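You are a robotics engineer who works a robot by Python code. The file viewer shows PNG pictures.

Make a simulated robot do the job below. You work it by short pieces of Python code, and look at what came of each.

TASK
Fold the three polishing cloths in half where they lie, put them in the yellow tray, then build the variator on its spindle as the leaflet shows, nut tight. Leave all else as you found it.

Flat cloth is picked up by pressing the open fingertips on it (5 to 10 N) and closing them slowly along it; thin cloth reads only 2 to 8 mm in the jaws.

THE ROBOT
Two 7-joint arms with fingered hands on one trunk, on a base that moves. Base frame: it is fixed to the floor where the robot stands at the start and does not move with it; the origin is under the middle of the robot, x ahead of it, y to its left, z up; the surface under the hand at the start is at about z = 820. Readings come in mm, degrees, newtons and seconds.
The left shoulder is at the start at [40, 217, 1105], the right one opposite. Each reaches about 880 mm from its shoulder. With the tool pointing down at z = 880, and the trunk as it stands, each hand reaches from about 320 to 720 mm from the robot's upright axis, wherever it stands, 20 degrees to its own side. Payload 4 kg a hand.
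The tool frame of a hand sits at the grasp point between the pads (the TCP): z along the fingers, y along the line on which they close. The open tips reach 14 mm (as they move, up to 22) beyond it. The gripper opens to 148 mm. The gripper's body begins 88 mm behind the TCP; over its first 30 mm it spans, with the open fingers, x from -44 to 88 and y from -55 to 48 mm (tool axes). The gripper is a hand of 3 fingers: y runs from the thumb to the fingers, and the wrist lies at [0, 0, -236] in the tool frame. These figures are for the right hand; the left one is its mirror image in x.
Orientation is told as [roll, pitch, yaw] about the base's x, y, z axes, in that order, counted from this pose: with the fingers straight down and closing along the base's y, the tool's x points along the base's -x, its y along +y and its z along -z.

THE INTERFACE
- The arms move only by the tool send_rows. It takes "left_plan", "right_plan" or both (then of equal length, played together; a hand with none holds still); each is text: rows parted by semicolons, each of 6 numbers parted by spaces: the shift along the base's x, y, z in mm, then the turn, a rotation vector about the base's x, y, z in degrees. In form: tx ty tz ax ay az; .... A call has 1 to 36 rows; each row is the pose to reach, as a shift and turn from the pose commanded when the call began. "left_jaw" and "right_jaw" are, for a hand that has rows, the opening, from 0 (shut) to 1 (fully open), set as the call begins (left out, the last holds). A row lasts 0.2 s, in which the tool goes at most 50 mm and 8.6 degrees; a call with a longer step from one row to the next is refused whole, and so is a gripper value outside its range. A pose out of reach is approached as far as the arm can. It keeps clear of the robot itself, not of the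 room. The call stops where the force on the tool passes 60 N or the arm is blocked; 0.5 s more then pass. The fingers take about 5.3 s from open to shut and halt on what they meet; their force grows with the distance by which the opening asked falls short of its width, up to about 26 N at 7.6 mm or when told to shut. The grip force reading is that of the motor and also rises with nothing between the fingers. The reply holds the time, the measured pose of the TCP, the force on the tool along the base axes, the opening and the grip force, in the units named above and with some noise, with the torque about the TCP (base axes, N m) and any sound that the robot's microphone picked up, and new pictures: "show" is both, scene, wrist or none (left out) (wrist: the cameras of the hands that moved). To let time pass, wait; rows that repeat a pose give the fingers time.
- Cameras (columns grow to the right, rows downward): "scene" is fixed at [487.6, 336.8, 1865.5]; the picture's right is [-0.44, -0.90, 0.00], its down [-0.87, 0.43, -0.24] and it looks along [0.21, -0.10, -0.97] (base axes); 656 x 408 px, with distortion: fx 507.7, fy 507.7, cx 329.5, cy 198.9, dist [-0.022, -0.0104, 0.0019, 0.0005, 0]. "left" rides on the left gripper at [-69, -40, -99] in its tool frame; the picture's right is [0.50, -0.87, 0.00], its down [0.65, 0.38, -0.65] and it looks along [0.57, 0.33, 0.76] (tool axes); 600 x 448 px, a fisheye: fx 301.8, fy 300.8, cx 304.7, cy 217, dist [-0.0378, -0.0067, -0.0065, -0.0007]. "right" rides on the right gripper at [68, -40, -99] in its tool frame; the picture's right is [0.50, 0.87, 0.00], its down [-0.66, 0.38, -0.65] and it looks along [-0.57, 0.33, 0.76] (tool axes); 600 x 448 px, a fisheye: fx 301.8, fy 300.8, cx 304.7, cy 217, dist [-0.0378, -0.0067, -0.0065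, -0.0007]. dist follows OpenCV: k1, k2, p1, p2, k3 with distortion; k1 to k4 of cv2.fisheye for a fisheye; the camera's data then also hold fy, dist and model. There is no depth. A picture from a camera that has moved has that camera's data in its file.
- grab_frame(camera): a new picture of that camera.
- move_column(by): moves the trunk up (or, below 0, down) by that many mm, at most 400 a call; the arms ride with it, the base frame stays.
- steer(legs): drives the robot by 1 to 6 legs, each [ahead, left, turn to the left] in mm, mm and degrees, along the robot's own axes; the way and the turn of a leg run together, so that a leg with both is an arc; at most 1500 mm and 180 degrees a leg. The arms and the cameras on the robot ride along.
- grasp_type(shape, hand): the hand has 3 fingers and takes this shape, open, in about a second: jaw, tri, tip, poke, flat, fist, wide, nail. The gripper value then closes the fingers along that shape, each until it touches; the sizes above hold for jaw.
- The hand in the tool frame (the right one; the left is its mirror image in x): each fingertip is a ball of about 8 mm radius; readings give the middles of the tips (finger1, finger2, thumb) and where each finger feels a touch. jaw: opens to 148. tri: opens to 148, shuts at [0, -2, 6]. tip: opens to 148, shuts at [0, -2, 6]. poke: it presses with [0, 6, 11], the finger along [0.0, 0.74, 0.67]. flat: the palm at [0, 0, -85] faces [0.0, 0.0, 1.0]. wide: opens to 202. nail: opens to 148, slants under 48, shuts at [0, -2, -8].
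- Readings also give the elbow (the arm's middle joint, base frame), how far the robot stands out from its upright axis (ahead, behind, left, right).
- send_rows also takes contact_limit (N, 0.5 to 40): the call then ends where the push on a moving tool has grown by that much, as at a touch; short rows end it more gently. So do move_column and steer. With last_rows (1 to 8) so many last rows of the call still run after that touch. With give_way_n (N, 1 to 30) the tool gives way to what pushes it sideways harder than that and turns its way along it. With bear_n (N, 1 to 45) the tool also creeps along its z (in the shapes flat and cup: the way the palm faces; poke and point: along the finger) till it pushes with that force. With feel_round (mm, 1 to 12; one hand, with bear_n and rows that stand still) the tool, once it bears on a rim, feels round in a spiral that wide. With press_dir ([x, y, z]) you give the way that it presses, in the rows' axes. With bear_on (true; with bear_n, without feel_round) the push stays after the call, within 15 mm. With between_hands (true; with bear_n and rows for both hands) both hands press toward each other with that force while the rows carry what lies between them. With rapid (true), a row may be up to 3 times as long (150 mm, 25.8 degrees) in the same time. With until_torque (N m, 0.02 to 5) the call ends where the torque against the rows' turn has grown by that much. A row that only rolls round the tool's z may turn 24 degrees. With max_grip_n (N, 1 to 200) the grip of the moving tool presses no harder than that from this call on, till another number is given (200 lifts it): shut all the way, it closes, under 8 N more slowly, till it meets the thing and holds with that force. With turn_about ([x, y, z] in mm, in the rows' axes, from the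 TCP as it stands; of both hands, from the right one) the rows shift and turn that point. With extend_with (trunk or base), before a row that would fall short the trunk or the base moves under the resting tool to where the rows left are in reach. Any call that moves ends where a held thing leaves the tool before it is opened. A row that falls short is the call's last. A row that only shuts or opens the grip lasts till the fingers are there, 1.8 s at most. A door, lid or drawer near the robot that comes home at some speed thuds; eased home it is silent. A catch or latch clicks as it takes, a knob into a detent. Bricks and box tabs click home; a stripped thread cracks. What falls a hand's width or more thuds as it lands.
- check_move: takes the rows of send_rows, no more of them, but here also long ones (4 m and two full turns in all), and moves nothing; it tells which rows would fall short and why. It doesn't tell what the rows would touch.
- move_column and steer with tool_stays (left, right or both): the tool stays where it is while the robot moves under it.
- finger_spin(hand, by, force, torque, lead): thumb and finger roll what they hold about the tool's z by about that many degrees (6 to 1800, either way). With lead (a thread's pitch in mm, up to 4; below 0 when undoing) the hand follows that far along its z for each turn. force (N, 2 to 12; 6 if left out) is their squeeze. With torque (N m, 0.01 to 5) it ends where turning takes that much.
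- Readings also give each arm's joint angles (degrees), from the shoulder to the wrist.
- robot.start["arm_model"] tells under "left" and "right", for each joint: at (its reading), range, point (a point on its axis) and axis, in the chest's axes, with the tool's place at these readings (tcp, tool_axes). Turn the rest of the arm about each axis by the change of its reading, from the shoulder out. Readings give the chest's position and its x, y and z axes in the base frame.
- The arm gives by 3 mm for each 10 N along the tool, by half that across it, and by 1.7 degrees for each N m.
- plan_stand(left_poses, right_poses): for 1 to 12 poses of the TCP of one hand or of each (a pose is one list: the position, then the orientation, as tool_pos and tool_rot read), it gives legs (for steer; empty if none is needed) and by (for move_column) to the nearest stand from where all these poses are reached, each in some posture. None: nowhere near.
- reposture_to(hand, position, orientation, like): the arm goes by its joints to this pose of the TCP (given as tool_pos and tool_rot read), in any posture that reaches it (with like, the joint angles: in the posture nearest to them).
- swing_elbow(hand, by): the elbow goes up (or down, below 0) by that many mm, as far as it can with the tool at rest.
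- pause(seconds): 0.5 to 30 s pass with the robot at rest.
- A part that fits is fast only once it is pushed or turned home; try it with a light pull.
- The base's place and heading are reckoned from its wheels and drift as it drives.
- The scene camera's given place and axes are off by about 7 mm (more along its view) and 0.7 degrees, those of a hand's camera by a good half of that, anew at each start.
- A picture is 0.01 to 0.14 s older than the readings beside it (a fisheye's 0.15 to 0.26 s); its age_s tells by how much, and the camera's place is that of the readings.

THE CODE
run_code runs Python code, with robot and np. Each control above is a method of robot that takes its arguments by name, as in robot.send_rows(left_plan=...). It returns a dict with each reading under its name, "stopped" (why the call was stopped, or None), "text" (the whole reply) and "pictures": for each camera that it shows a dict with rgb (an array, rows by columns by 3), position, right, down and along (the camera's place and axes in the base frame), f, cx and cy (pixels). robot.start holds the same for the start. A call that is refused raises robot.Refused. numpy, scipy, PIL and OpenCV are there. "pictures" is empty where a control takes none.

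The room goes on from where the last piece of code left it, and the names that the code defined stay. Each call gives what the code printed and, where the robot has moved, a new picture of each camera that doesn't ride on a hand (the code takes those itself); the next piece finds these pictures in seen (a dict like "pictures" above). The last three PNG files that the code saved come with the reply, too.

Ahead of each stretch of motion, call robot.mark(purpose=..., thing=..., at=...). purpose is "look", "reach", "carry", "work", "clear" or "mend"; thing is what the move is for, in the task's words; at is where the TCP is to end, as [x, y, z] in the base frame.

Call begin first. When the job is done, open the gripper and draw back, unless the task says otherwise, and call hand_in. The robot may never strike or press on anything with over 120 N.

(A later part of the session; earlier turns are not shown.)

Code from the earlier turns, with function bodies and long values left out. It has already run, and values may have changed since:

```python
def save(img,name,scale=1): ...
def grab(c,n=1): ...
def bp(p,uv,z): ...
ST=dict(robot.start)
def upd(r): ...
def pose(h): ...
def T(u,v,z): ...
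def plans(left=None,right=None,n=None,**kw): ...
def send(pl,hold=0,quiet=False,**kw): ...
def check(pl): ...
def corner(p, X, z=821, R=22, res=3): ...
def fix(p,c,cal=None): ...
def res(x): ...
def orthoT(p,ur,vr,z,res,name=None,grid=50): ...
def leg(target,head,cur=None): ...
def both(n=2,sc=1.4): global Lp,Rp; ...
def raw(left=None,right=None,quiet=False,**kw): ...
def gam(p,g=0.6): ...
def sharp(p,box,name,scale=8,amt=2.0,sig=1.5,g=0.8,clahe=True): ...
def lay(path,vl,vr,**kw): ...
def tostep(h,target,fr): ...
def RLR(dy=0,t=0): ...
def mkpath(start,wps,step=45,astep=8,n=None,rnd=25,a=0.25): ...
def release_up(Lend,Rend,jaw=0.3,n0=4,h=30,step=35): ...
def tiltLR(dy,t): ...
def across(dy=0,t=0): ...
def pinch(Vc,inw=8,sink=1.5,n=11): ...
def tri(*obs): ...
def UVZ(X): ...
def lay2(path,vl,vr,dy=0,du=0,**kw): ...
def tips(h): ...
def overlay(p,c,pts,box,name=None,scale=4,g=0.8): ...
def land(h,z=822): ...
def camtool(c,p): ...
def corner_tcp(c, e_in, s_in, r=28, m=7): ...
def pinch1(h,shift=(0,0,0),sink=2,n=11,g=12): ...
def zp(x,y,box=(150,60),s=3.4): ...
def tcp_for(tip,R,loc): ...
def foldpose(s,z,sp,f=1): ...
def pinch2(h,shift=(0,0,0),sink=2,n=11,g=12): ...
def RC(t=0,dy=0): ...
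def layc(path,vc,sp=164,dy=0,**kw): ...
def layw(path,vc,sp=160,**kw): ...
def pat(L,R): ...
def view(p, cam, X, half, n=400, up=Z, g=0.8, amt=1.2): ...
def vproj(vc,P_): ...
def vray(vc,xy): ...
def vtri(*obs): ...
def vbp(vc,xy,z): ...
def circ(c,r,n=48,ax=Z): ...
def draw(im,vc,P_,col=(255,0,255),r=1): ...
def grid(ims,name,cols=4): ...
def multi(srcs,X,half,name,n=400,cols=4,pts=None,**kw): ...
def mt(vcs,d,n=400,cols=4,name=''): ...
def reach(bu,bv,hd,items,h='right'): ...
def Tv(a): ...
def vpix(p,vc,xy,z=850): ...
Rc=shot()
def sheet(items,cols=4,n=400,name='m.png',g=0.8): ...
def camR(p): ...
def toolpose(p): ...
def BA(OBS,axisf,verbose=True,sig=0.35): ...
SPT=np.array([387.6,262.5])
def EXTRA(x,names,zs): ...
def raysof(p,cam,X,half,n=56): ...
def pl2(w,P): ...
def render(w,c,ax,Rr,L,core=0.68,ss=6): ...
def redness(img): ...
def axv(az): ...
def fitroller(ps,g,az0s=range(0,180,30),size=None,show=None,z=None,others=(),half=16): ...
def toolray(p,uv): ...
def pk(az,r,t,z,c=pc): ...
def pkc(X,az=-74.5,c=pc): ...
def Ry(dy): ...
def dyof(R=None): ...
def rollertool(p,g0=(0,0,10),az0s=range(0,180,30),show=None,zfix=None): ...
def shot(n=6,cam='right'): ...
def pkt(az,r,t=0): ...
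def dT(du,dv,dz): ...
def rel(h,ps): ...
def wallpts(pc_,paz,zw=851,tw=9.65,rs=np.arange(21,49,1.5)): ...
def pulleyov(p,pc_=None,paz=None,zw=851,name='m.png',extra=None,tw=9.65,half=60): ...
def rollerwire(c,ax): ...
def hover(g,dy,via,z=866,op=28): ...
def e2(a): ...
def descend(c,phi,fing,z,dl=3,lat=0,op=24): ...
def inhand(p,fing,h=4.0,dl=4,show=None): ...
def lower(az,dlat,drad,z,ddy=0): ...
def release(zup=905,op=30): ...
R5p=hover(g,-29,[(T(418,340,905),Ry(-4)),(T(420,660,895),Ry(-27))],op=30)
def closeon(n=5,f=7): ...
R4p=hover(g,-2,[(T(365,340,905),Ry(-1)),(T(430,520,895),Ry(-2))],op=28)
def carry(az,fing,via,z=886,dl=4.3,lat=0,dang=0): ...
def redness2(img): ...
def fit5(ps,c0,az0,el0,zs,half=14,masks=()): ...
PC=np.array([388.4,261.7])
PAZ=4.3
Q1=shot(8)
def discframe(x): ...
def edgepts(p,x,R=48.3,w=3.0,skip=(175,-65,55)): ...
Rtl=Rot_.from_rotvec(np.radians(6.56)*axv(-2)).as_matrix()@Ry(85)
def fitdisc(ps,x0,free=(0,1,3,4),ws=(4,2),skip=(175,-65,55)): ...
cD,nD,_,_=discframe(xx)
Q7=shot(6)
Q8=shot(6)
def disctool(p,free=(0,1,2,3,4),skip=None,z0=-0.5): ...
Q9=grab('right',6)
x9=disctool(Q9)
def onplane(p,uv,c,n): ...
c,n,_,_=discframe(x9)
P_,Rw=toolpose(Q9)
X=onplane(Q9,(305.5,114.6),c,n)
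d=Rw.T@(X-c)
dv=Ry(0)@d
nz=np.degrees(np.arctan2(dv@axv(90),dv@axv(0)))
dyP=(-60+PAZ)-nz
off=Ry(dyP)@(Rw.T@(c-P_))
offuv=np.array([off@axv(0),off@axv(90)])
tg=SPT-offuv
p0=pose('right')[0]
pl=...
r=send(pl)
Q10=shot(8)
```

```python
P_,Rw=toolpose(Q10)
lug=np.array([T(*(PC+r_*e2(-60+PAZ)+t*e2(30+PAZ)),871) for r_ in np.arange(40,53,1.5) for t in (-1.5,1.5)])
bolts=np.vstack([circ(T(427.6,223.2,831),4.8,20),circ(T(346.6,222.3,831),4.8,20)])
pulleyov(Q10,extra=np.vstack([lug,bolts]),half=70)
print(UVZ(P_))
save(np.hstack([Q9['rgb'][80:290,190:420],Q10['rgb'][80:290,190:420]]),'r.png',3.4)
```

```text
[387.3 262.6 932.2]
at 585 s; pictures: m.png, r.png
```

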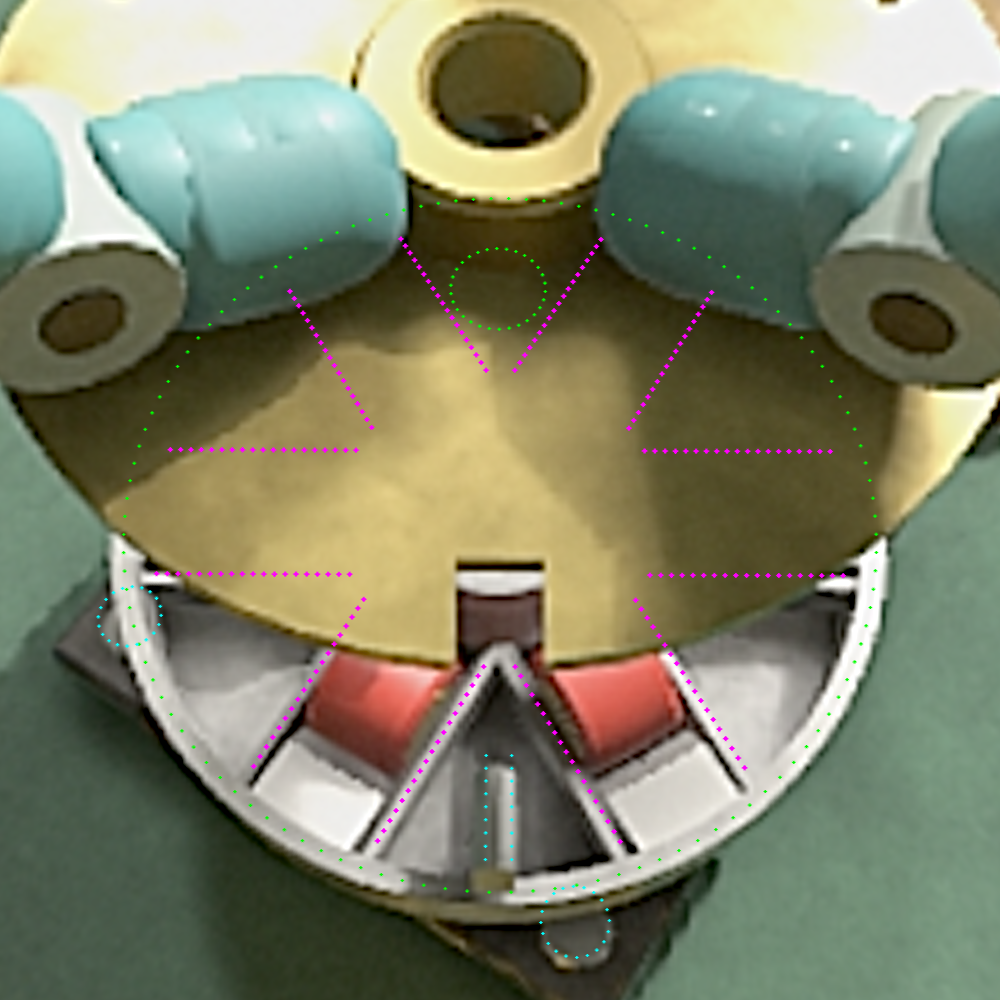

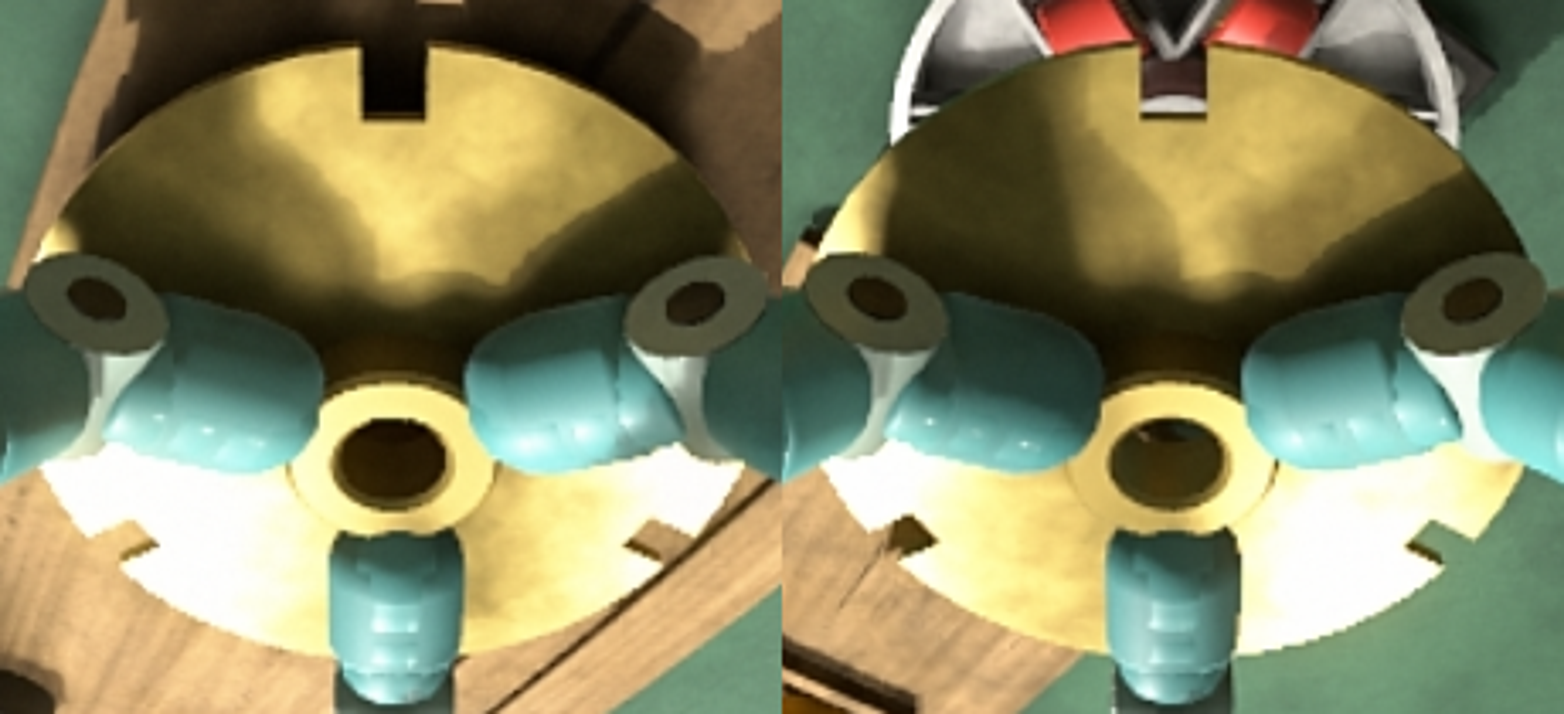

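```python
d=-0.5*e2(34)
r=raw(right=[dT(d[0],d[1],-z) for z in (6,12,16,19,22,25,28,32,38,46,53)],contact_limit=3)
Q11=shot(6); pulleyov(Q11,extra=lug,half=60); print(UVZ(pose('right')[0]),ST['right_ft_force'],ST['right_touch'])
```

```text
t 587.7 stopped stopped in row 11 (right hand): the force on the tool changed by as much as was asked; the commanded pose now lies on the row's line, as far along as the tool got
  right [821.8, 159.6, 890.0] [0.0, -0.1, 86.6] F [-0.2, -1.1, -2.2] T [0.06, -0.12, -0.02] open 22.7 grip 9.9 q [90.6, 85.8, -86.0, 80.1, -129.3, 115.7, -18.8]
  extra {'right_touch': [[11.7, 7.4, -8.4], [-9.9, 5.5, -9.3], [0.2, -14.0, -8.1]], "right joints allow a turn about the tool's z of": [190.0, -150.0], 'stopped in row 11 (right hand)': "the force on the tool changed by as much as was asked; the commanded pose now lies on the row's line, as far along as the tool got"}
[386.4 262.7 890.2] [-0.5, -0.1, -2.0] [[10.9, 7.7, -9.4], [-9.7, 5.9, -9.3], [-0.3, -14.3, -8.7]]
at 588 s; pictures: scene, m.png
```

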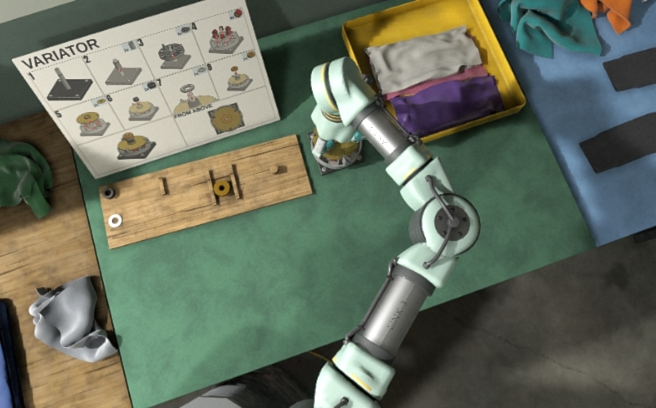

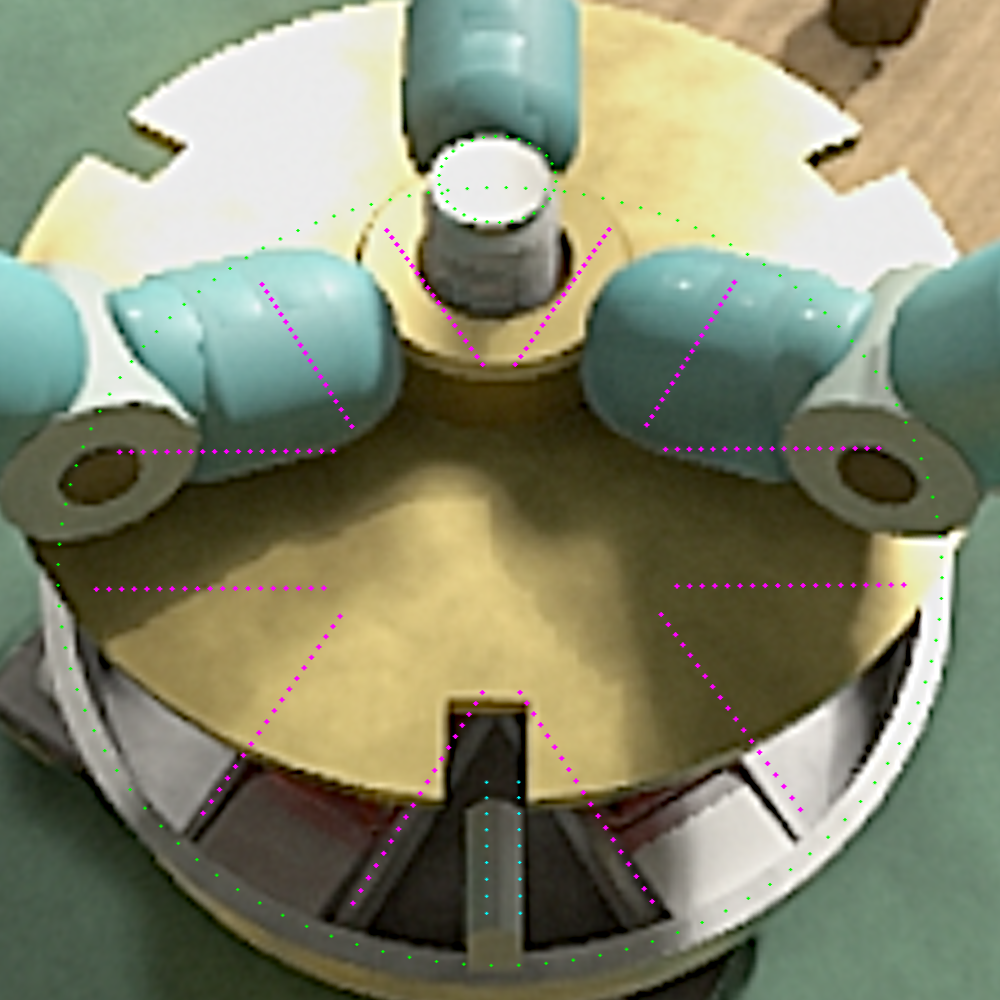

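```python
r=raw(right=[dT(0.7,-0.1,-z)+(0,0,0.6) for z in (2,6,10,13,16,19,22,24,26,28,30,32)],contact_limit=4)
Q12=shot(6); pulleyov(Q12,half=60); print(UVZ(pose('right')[0]),ST['right_ft_force'],ST['right_touch'])
```

```text
t 590.8 stopped stopped in row 11 (right hand): the force on the tool changed by as much as was asked; the commanded pose now lies on the row's line, as far along as the tool got
  right [823.0, 159.3, 866.5] [-0.3, -0.1, 87.5] F [-0.9, 0.0, -0.1] T [0.07, 0.04, 0.0] open 23.1 grip 10.4 q [87.0, 85.8, -86.6, 79.9, -125.6, 109.4, -16.5]
  extra {'right_touch': [[11.4, 7.0, -8.5], [-9.4, 7.4, -8.7], [0.0, -12.7, -8.7]], "right joints allow a turn about the tool's z of": [190.0, -150.0], 'stopped in row 11 (right hand)': "the force on the tool changed by as much as was asked; the commanded pose now lies on the row's line, as far along as the tool got"}
[387.1 262.6 866.6] [-0.9, 0.2, -0.1] [[10.7, 7.5, -8.1], [-9.8, 7.6, -7.1], [0.7, -12.8, -8.3]]
at 591 s; pictures: scene, m.png
```

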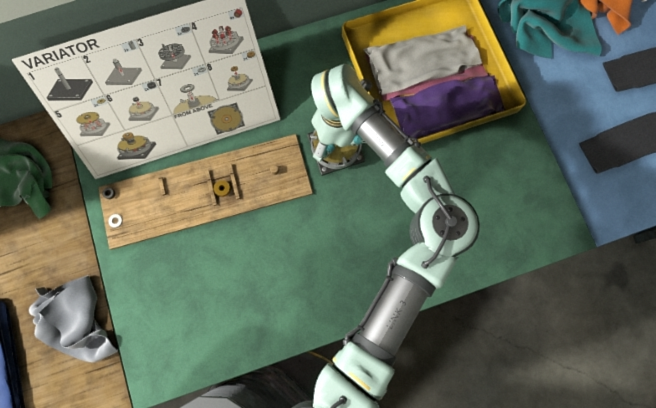

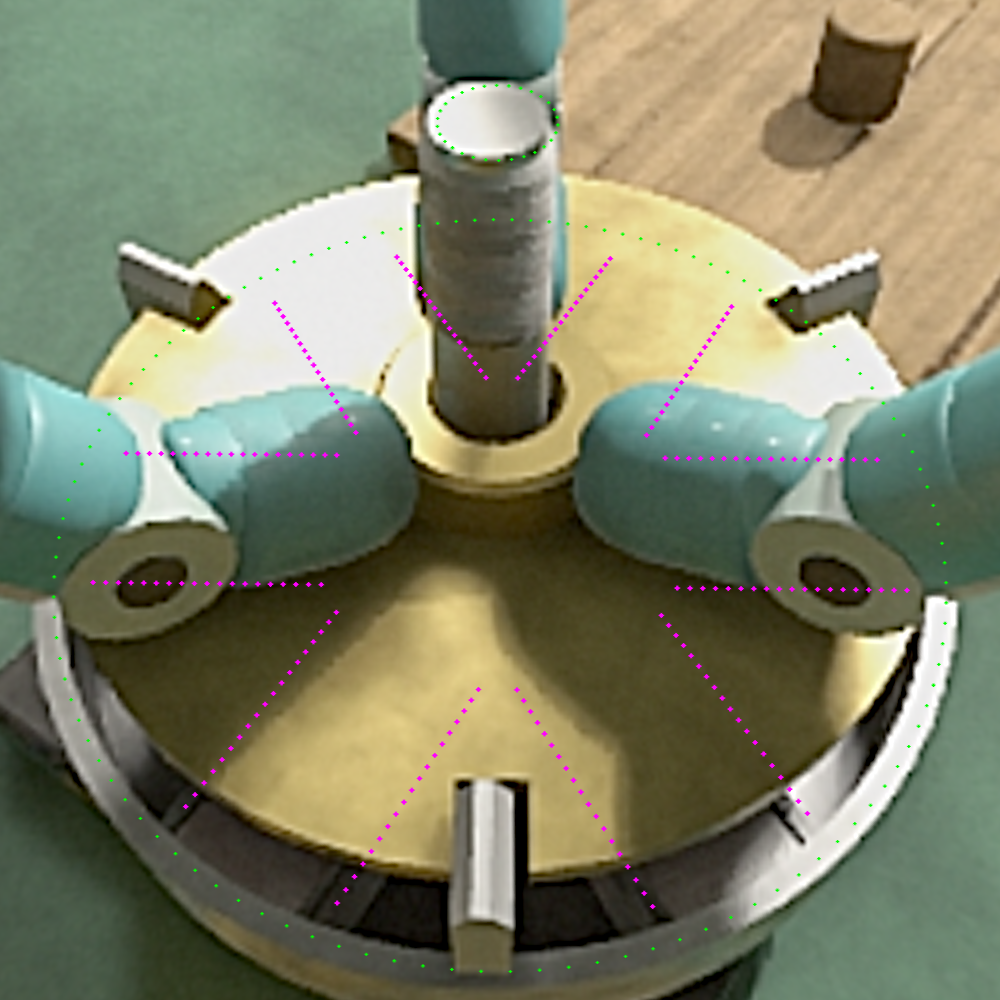

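```python
robot.mark(purpose='clear',thing='ramp plate',at=list(map(float,T(SPT[0],SPT[1],920))))
r=raw(right=[(0,0,0.3),(0,0,0.5),(0,0,1),(0,0,8),(0,0,26),(0,0,45),(0,0,54)],right_jaw=37/148)
Q13=shot(6); pulleyov(Q13,half=60)
SC=np.array([437.0,753.3])
robot.mark(purpose='reach',thing='spacer',at=list(map(float,T(SC[0],SC[1],829))))
pl=plans(right=[(T(392,320,920),Ry(88)),(T(428,715,885),Ry(33)),(T(SC[0],SC[1],868),Ry(30)),(T(SC[0],SC[1],856),Ry(30))],step=36)
r=send(pl)
Q14=shot(8); save(Q14['rgb'],'r.png',1.6); print(UVZ(pose('right')[0]),dyof())
items=[(Q14,'spc',T(SC[0],SC[1],836.5),18),(Q1,'spc',T(SC[0],SC[1],836.5),18),(Rc,'spc',T(SC[0],SC[1],836.5),18),(R4p,'spc',T(SC[0],SC[1],836.5),18),(Q14,'wa',T(375,754,829.5),20),(Q1,'wa',T(375,754,829.5),20),(Rc,'wa',T(375,754,829.5),20),(R5p,'wa',T(375,754,829.5),20)]
V_=sheet(items,name='o1.png')
```

```text
t 594.1 stopped None
  right [822.8, 159.4, 920.7] [-0.3, -0.1, 87.5] F [0.4, 0.0, -0.3] T [0.0, 0.01, -0.01] open 36.3 grip 0.1 q [93.5, 85.2, -83.3, 79.3, -134.7, 123.7, -24.5]
  extra {"right joints allow a turn about the tool's z of": [200.0, -150.0]}
t 599.4 stopped None
  right [935.1, 639.7, 856.2] [-0.1, 0.2, 22.8] F [2.1, 0.5, -0.7] T [-0.02, 0.29, -0.01] open 36.3 grip 0.1 q [84.3, 21.4, -76.0, 46.9, -141.2, 116.7, 74.5]
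  extra {"right joints allow a turn about the tool's z of": [100.0, -250.0]}
[437.2 753.  855.4] 30.100349065495948
at 600 s; pictures: scene, m.png, r.png, o1.png
```

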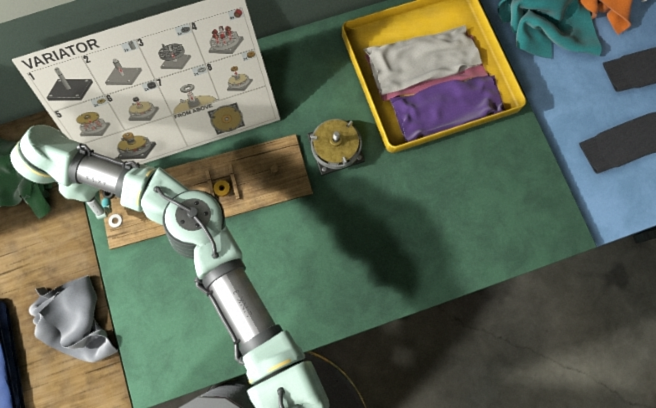

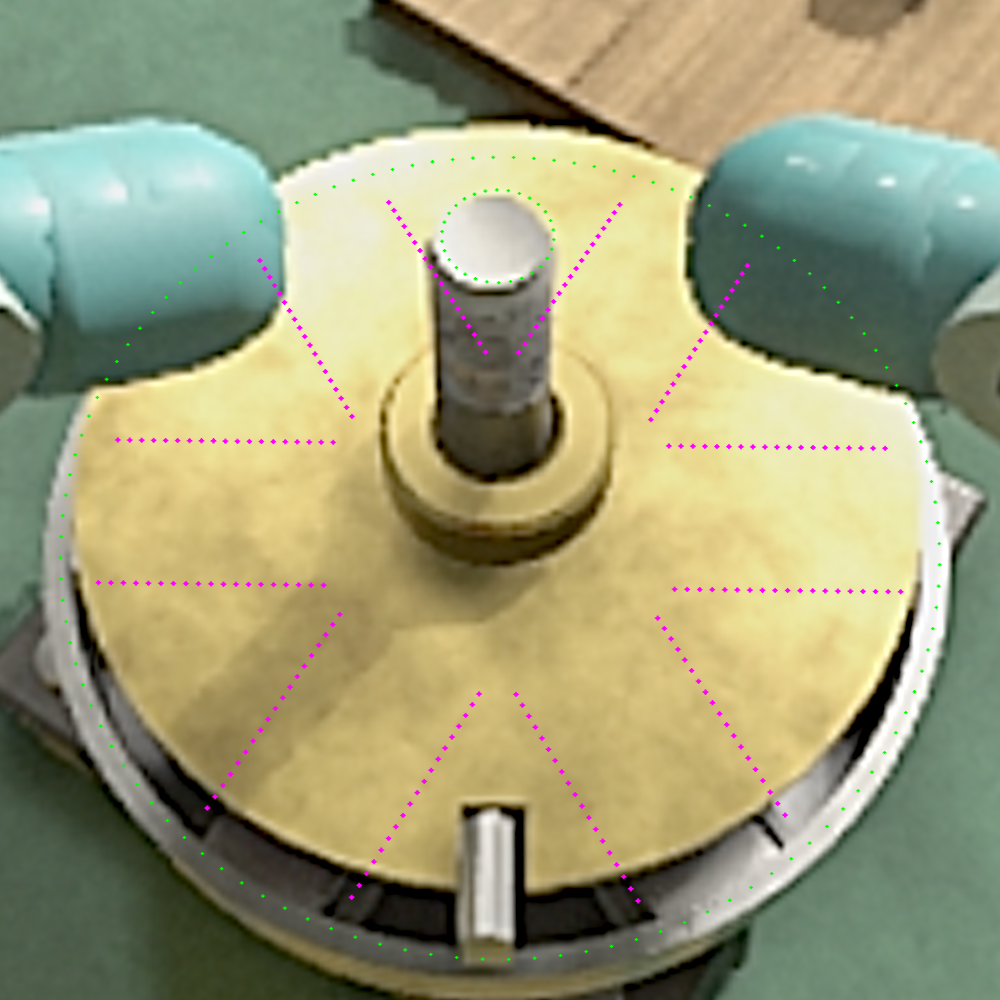

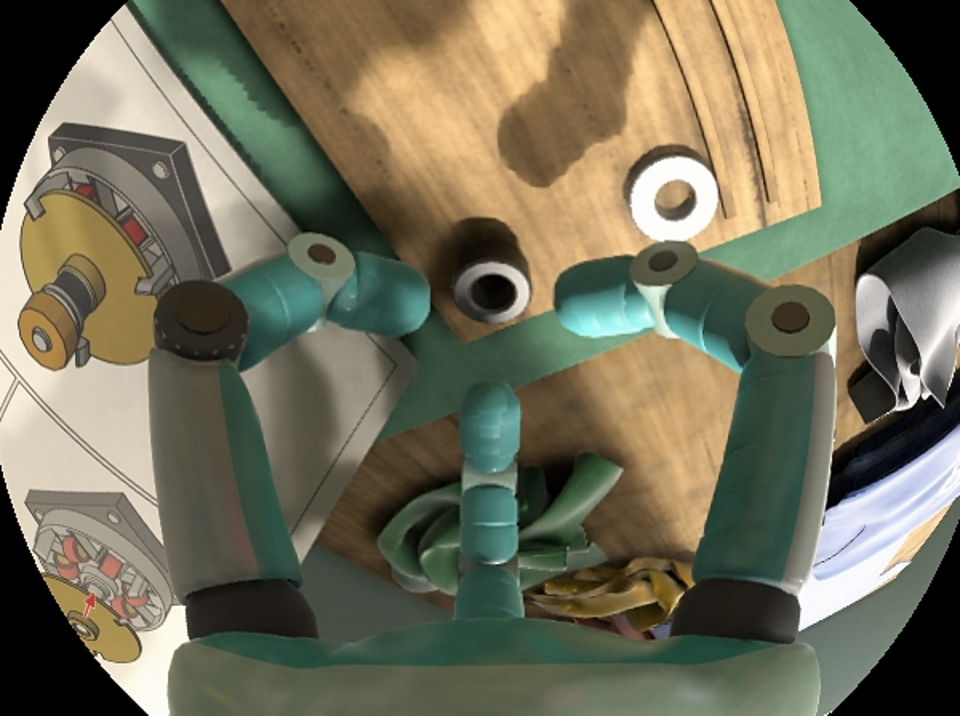

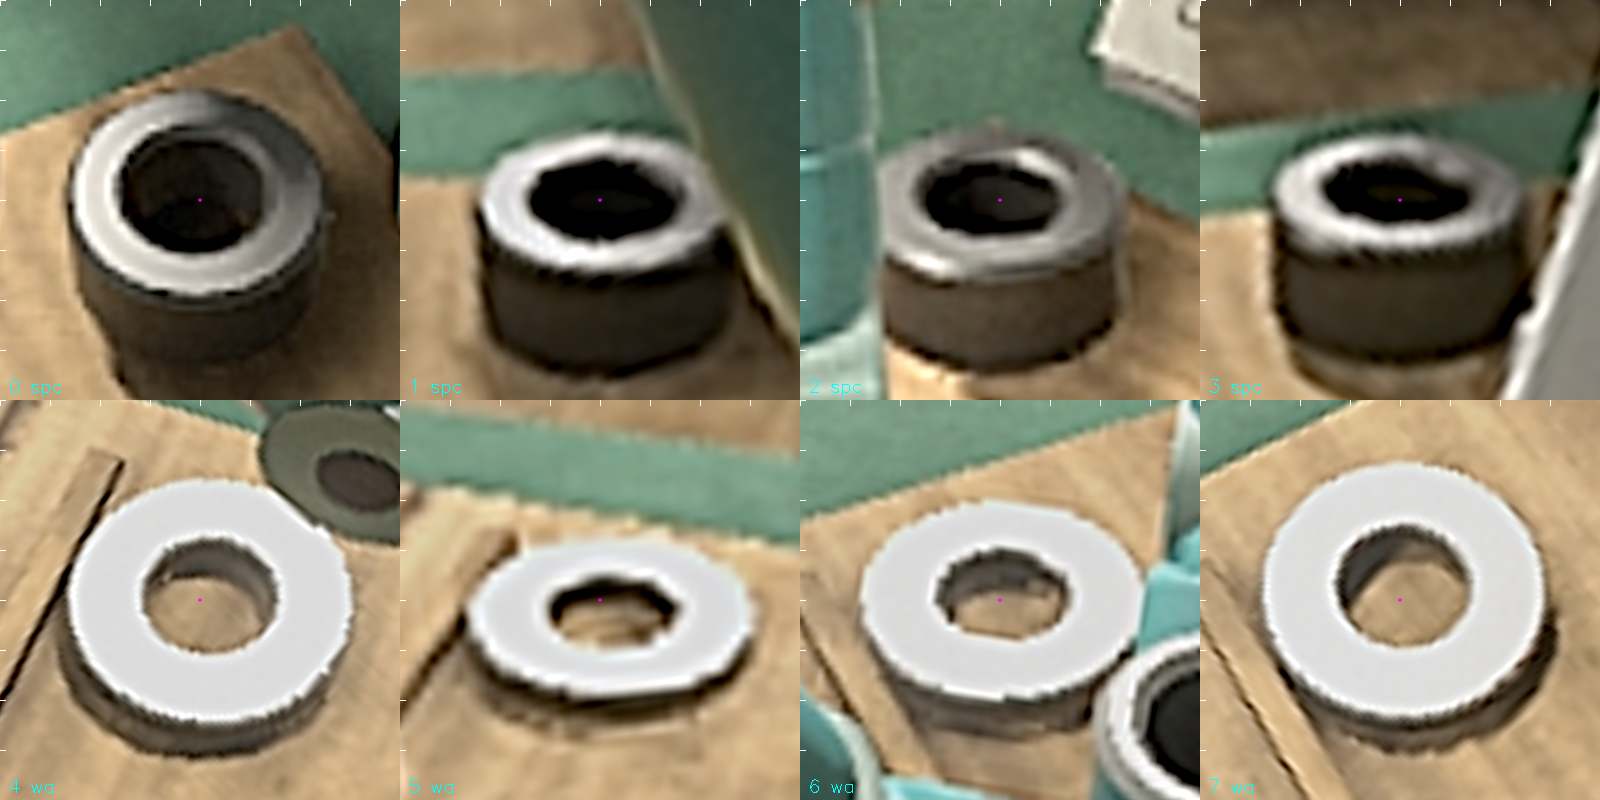

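```python
sX,e=vtri(*zip(V_[:4],[(194,191),(205,198),(193,193),(197,192)])); print(UVZ(sX),e,[UVZ(vbp(V_[0],(194,191),z)) for z in (836,837,838)])
wX,e=vtri(*zip(V_[4:],[(210,197),(211,212),(204,194),(205,187)])); print(UVZ(wX),e)
orthoT(fix(Q14,'right'),(325,465),(700,790),829,8,'o2.png',10)
```

```text
[437.3 754.4 836.4] [0.22, 0.45, 0.16, 0.32] [array([437.2, 754.6, 836. ]), array([436.8, 754.1, 837. ]), array([436.5, 753.5, 838. ])]
[376.1 755.2 828.2] [0.45, 0.7, 0.36, 0.45]
at 600 s; pictures: o2.png
```

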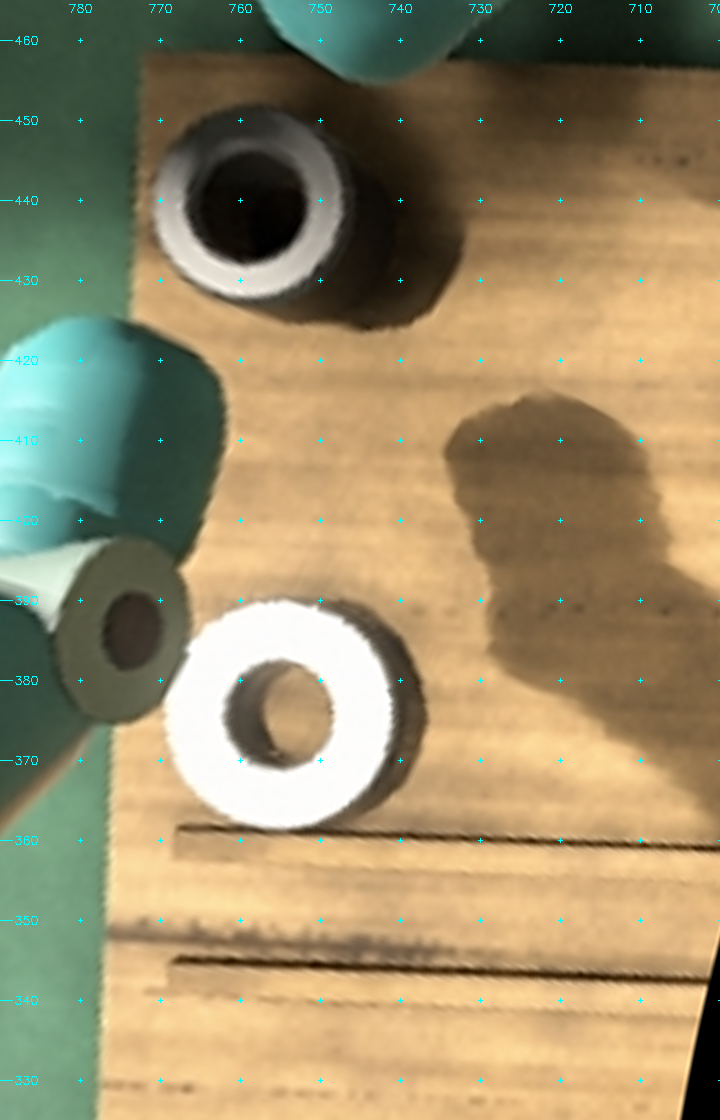

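```python
SC=np.array([437.1,754.3])
pl=plans(right=[(T(SC[0],SC[1],842),Ry(30)),(T(SC[0],SC[1],833),Ry(30))],step=7)
r=send(pl,right_jaw=32/148)
r=raw(right=[(0,0,-z) for z in (2,4,5.5,7,8.5)],contact_limit=3); print(UVZ(pose('right')[0]),r['right_fingertips'])
if pose('right')[0][2]<830.5:
    r=raw(right=[(0,0,0)]*3,right_jaw=0,max_grip_n=9); print(r['right_fingertips'])
    robot.mark(purpose='carry',thing='spacer',at=list(map(float,T(SPT[0],SPT[1],877))))
    r=raw(right=[(0,0,z) for z in (3,8,15)])
Q15=shot(6); save(Q15['rgb'][130:310,190:420],'r.png',4); print(ST['right_touch'],ST['right_fingertips'],ST['right_opening'])
```

```text
t 601.3 stopped None
  right [935.1, 641.0, 833.5] [0.2, -0.1, 22.8] F [2.3, 0.6, -0.8] T [-0.06, 0.35, 0.01] open 31.9 grip 0.0 q [81.9, 21.3, -75.0, 46.7, -141.2, 113.8, 75.8]
  extra {"right joints allow a turn about the tool's z of": [100.0, -250.0]}
t 603.2 stopped stopped in row 5 (right hand): the force on the tool changed by as much as was asked; the commanded pose now lies on the row's line, as far along as the tool got
  right [934.8, 640.4, 827.6] [0.1, -0.1, 22.8] F [0.8, -0.1, 2.0] T [0.01, -0.02, 0.02] open 32.1 grip 0.0 q [81.3, 21.3, -74.9, 46.8, -141.2, 113.2, 76.2]
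  extra {'right_touch': [None, None, [0.2, -22.5, -0.8]], "right joints allow a turn about the tool's z of": [100.0, -250.0], 'stopped in row 5 (right hand)': "the force on the tool changed by as much as was asked; the commanded pose now lies on the row's line, as far along as the tool got"}
[436.9 754.  827.6] [[21.7, 11.8, -7.7], [-20.4, 11.6, -7.7], [0.1, -24.6, -8.6]]
t 604.3 stopped None
  right [935.6, 640.7, 826.9] [0.2, -0.1, 22.8] F [-0.1, -0.4, 0.4] T [0.04, -0.03, 0.01] open 21.1 grip 9.3 q [81.3, 21.2, -74.9, 46.3, -141.1, 113.1, 75.9]
  extra {'left_mean force': [2.88, 4.46, 1.66], 'right_mean force': [0.01, -0.37, 1.56], 'right_touch': [[10.5, 4.7, -9.4], [-9.6, 5.7, -9.0], [-0.3, -13.2, -7.5]], "right joints allow a turn about the tool's z of": [100.0, -250.0]}
[[15.8, 8.0, -8.4], [-15.0, 7.9, -9.4], [0.4, -18.1, -8.9]]
t 605.5 stopped None
  right [935.4, 640.4, 842.4] [0.2, -0.1, 22.8] F [-0.2, -0.2, -1.1] T [0.02, -0.03, -0.05] open 21.1 grip 9.4 q [82.9, 21.5, -75.5, 47.0, -140.9, 114.7, 75.5]
  extra {'right_touch': [[10.7, 5.4, -8.4], [-10.0, 4.9, -8.3], [0.0, -12.2, -9.0]], "right joints allow a turn about the tool's z of": [100.0, -250.0]}
[[9.7, 5.5, -8.4], [-9.6, 4.7, -8.0], [0.0, -11.4, -9.0]] [[15.8, 8.0, -8.4], [-15.0, 7.9, -9.4], [0.4, -18.1, -8.9]] 21.1
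at 606 s; pictures: scene, r.png
```

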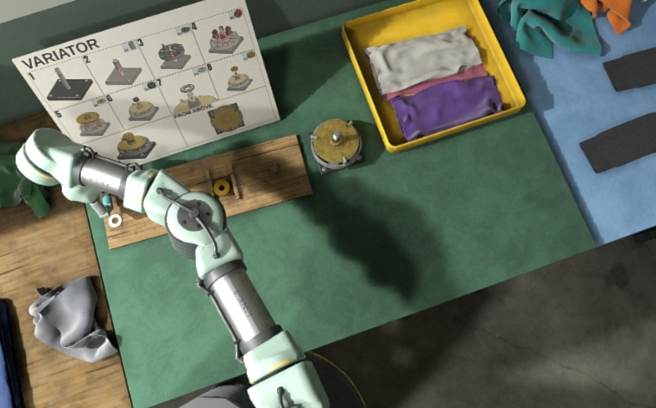

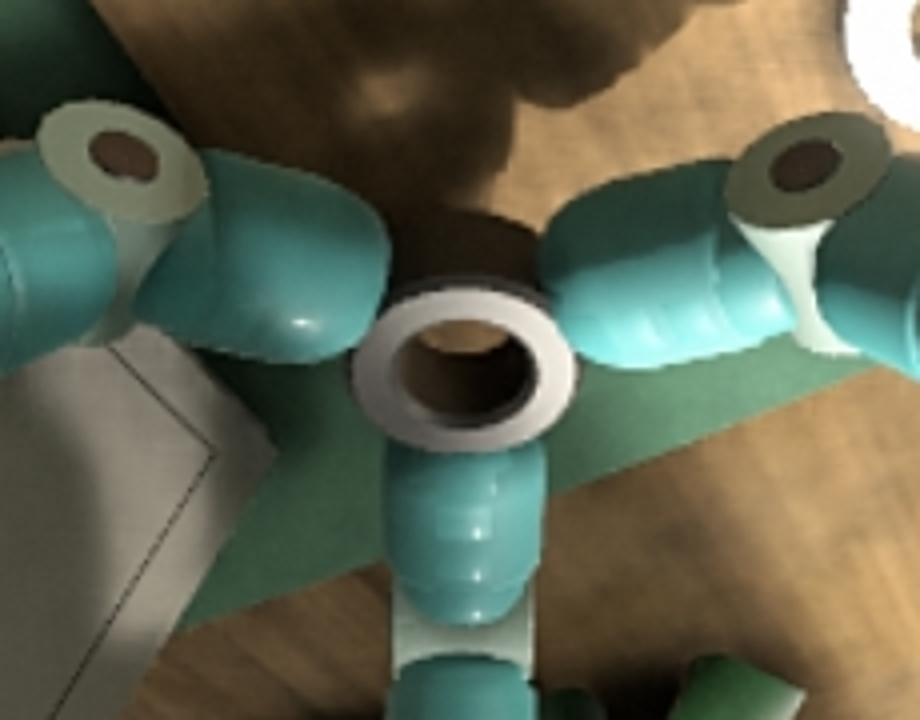

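```python
def toolxy(off,dy):
    o=Ry(dy)@np.array([off[0],off[1],0]); return np.array([o@axv(0),o@axv(90)])
tg=SPT-toolxy((0.2,-0.6),22)
p0=UVZ(pose('right')[0])
pl=plans(right=[(T(p0[0]-2,p0[1]-5,870),Ry(30)),(T(425,690,900),Ry(29)),(T(393,330,925),Ry(23)),(T(tg[0],tg[1]+12,926),Ry(22)),(T(tg[0],tg[1],924),Ry(22))],step=36)
r=send(pl)
Q16=shot(6); print(UVZ(pose('right')[0]),tg)
P_,Rw=toolpose(Q16)
im,vc=view(Q16,'right',T(SPT[0],SPT[1],912),32,900); im=np.ascontiguousarray(im)
for z in (907.5,890,873.5): draw(im,vc,circ(T(SPT[0],SPT[1],z),6 if z<900 else 5))
draw(im,vc,circ(T(SPT[0],SPT[1],873.5),12.5))
draw(im,vc,circ(P_+Rw@np.array([0.2,-0.6,-10.7]),10.5),(0,255,255))
save(im,'m.png')
```

```text
t 610.9 stopped None
  right [823.8, 160.2, 923.0] [-0.2, -0.2, 14.4] F [-0.3, 0.3, -0.7] T [-0.03, -0.07, -0.01] open 21.1 grip 8.7 q [89.7, 84.8, -78.7, 79.1, -136.3, 125.1, 47.8]
  extra {'right_touch': [[11.6, 4.1, -8.9], [-9.5, 5.3, -8.6], [-1.2, -13.0, -7.9]], "right joints allow a turn about the tool's z of": [120.0, -220.0]}
[387.8 263.7 923. ] [387.56067281 263.13123163]
at 611 s; pictures: scene, m.png
```

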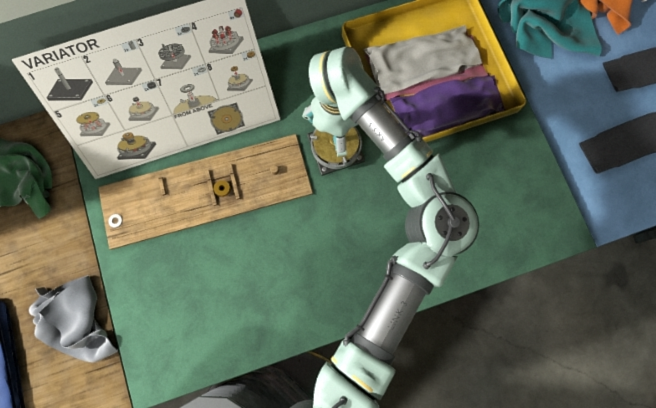

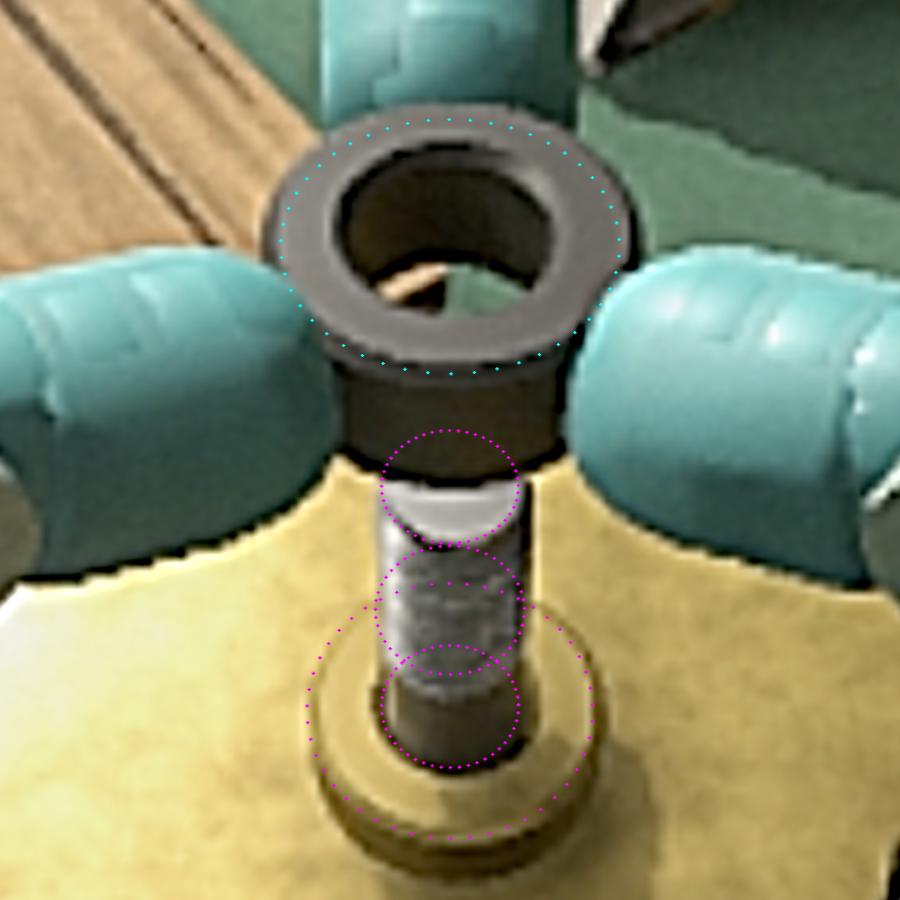

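```python
r=raw(right=[dT(0.1,-0.6,-z) for z in (6,11,14,17,22,30,38,44,47,49,51,53)],contact_limit=4.5)
print(UVZ(pose('right')[0]))
Q17=shot(6); save(Q17['rgb'][100:340,170:440],'r.png',3.5); print(ST['right_ft_force'])
```

```text
t 614.8 stopped stopped in row 12 (right hand): the force on the tool changed by as much as was asked; the commanded pose now lies on the row's line, as far along as the tool got
  right [823.5, 159.7, 875.2] [-0.1, -0.2, 14.4] F [-0.4, -0.3, 0.9] T [-0.01, -0.01, -0.03] open 21.6 grip 9.3 q [82.2, 85.6, -79.6, 79.9, -128.0, 112.4, 55.2]
  extra {'right_touch': [[10.5, 3.7, -10.0], [-9.9, 4.0, -8.9], [-0.5, -12.6, -8.5]], "right joints allow a turn about the tool's z of": [120.0, -220.0], 'stopped in row 12 (right hand)': "the force on the tool changed by as much as was asked; the commanded pose now lies on the row's line, as far along as the tool got"}
[387.5 263.  875.2]
[-0.1, -0.1, 0.7]
at 615 s; pictures: scene, r.png
```

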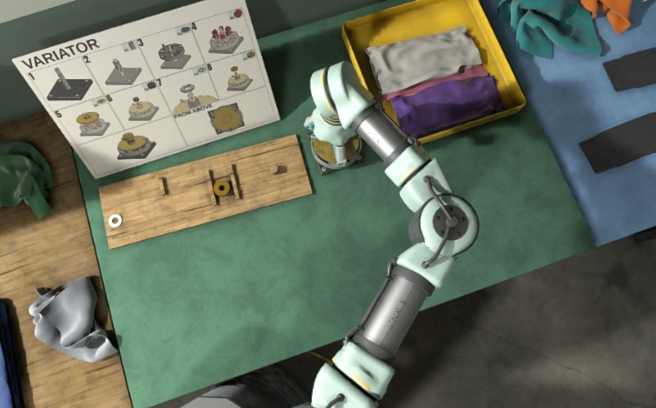

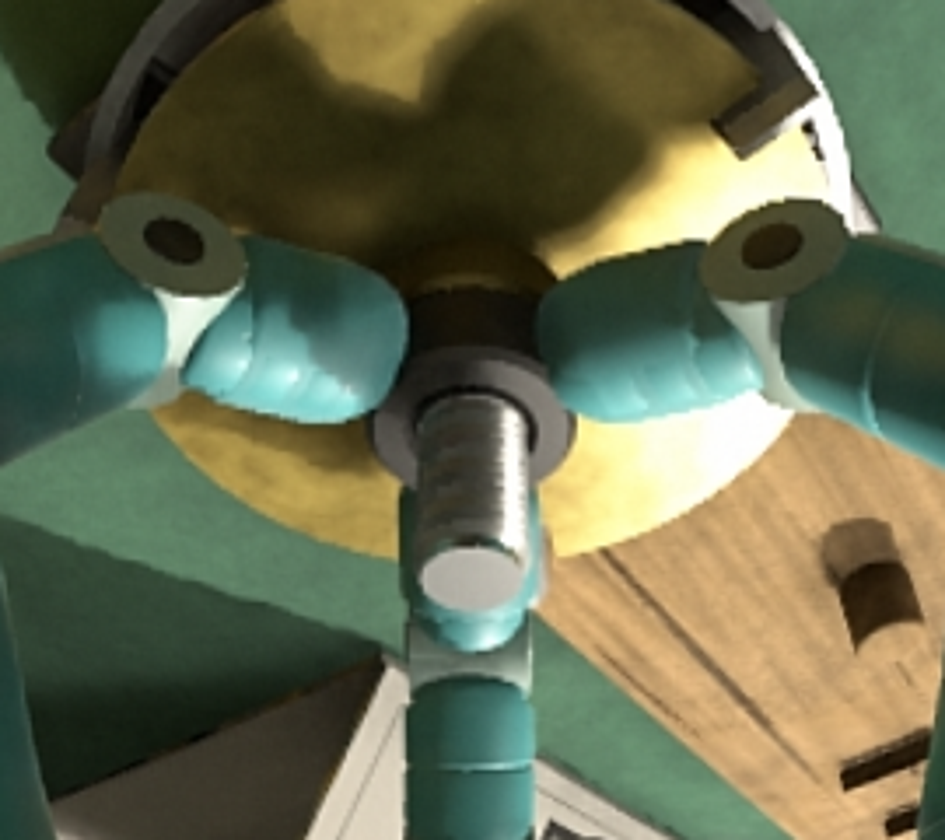

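```python
robot.mark(purpose='clear',thing='spacer',at=list(map(float,T(SPT[0],SPT[1],920))))
r=raw(right=[(0,0,0.2),(0,0,0.4),(0,0,2),(0,0,12),(0,0,30),(0,0,44)],right_jaw=38/148)
WA=np.array([376.1,755.2]); q=WA+np.array([4.3,0])
robot.mark(purpose='reach',thing='washer',at=list(map(float,T(q[0],q[1],828))))
pl=plans(right=[(T(388,320,919),Ry(16)),(T(381,715,880),Ry(-27)),(T(q[0],q[1],858),Ry(-30)),(T(q[0],q[1],845),Ry(-30))],step=38)
print(check(pl)['text'][:60])
r=send(pl)
Q18=shot(8); save(Q18['rgb'],'r.png',1.6); print(UVZ(pose('right')[0]),dyof())
orthoT(fix(Q18,'right'),(335,415),(715,795),828.2,11,'o2.png',10)
```

```text
t 617.9 stopped None
  right [823.0, 159.6, 918.9] [-0.1, -0.2, 14.4] F [-0.3, 0.3, -0.5] T [-0.05, -0.05, 0.01] open 36.4 grip 0.0 q [87.7, 85.1, -77.3, 79.3, -135.7, 124.1, 48.4]
  extra {"right joints allow a turn about the tool's z of": [120.0, -220.0]}
every row is in reach
right fingertips at the last pose, as now bent (base frame): [[869.0, 673.0, 853.0], [905.0, 645.0, 853.0], [863.0, 627.0, 853.0]]
every row is in reach
right fingertips at the last pose, as 
t 622.8 stopped None
  right [879.3, 648.9, 844.8] [0.1, 0.1, -37.1] F [1.6, 0.4, -0.7] T [-0.06, 0.26, 0.0] open 36.4 grip 0.1 q [79.5, 27.3, -72.1, 69.0, -145.6, 121.8, 146.5]
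  extra {"right joints allow a turn about the tool's z of": [30.0, -330.0]}
[380.7 755.2 844.7] -29.799999999999997
at 623 s; pictures: scene, r.png, o2.png
```

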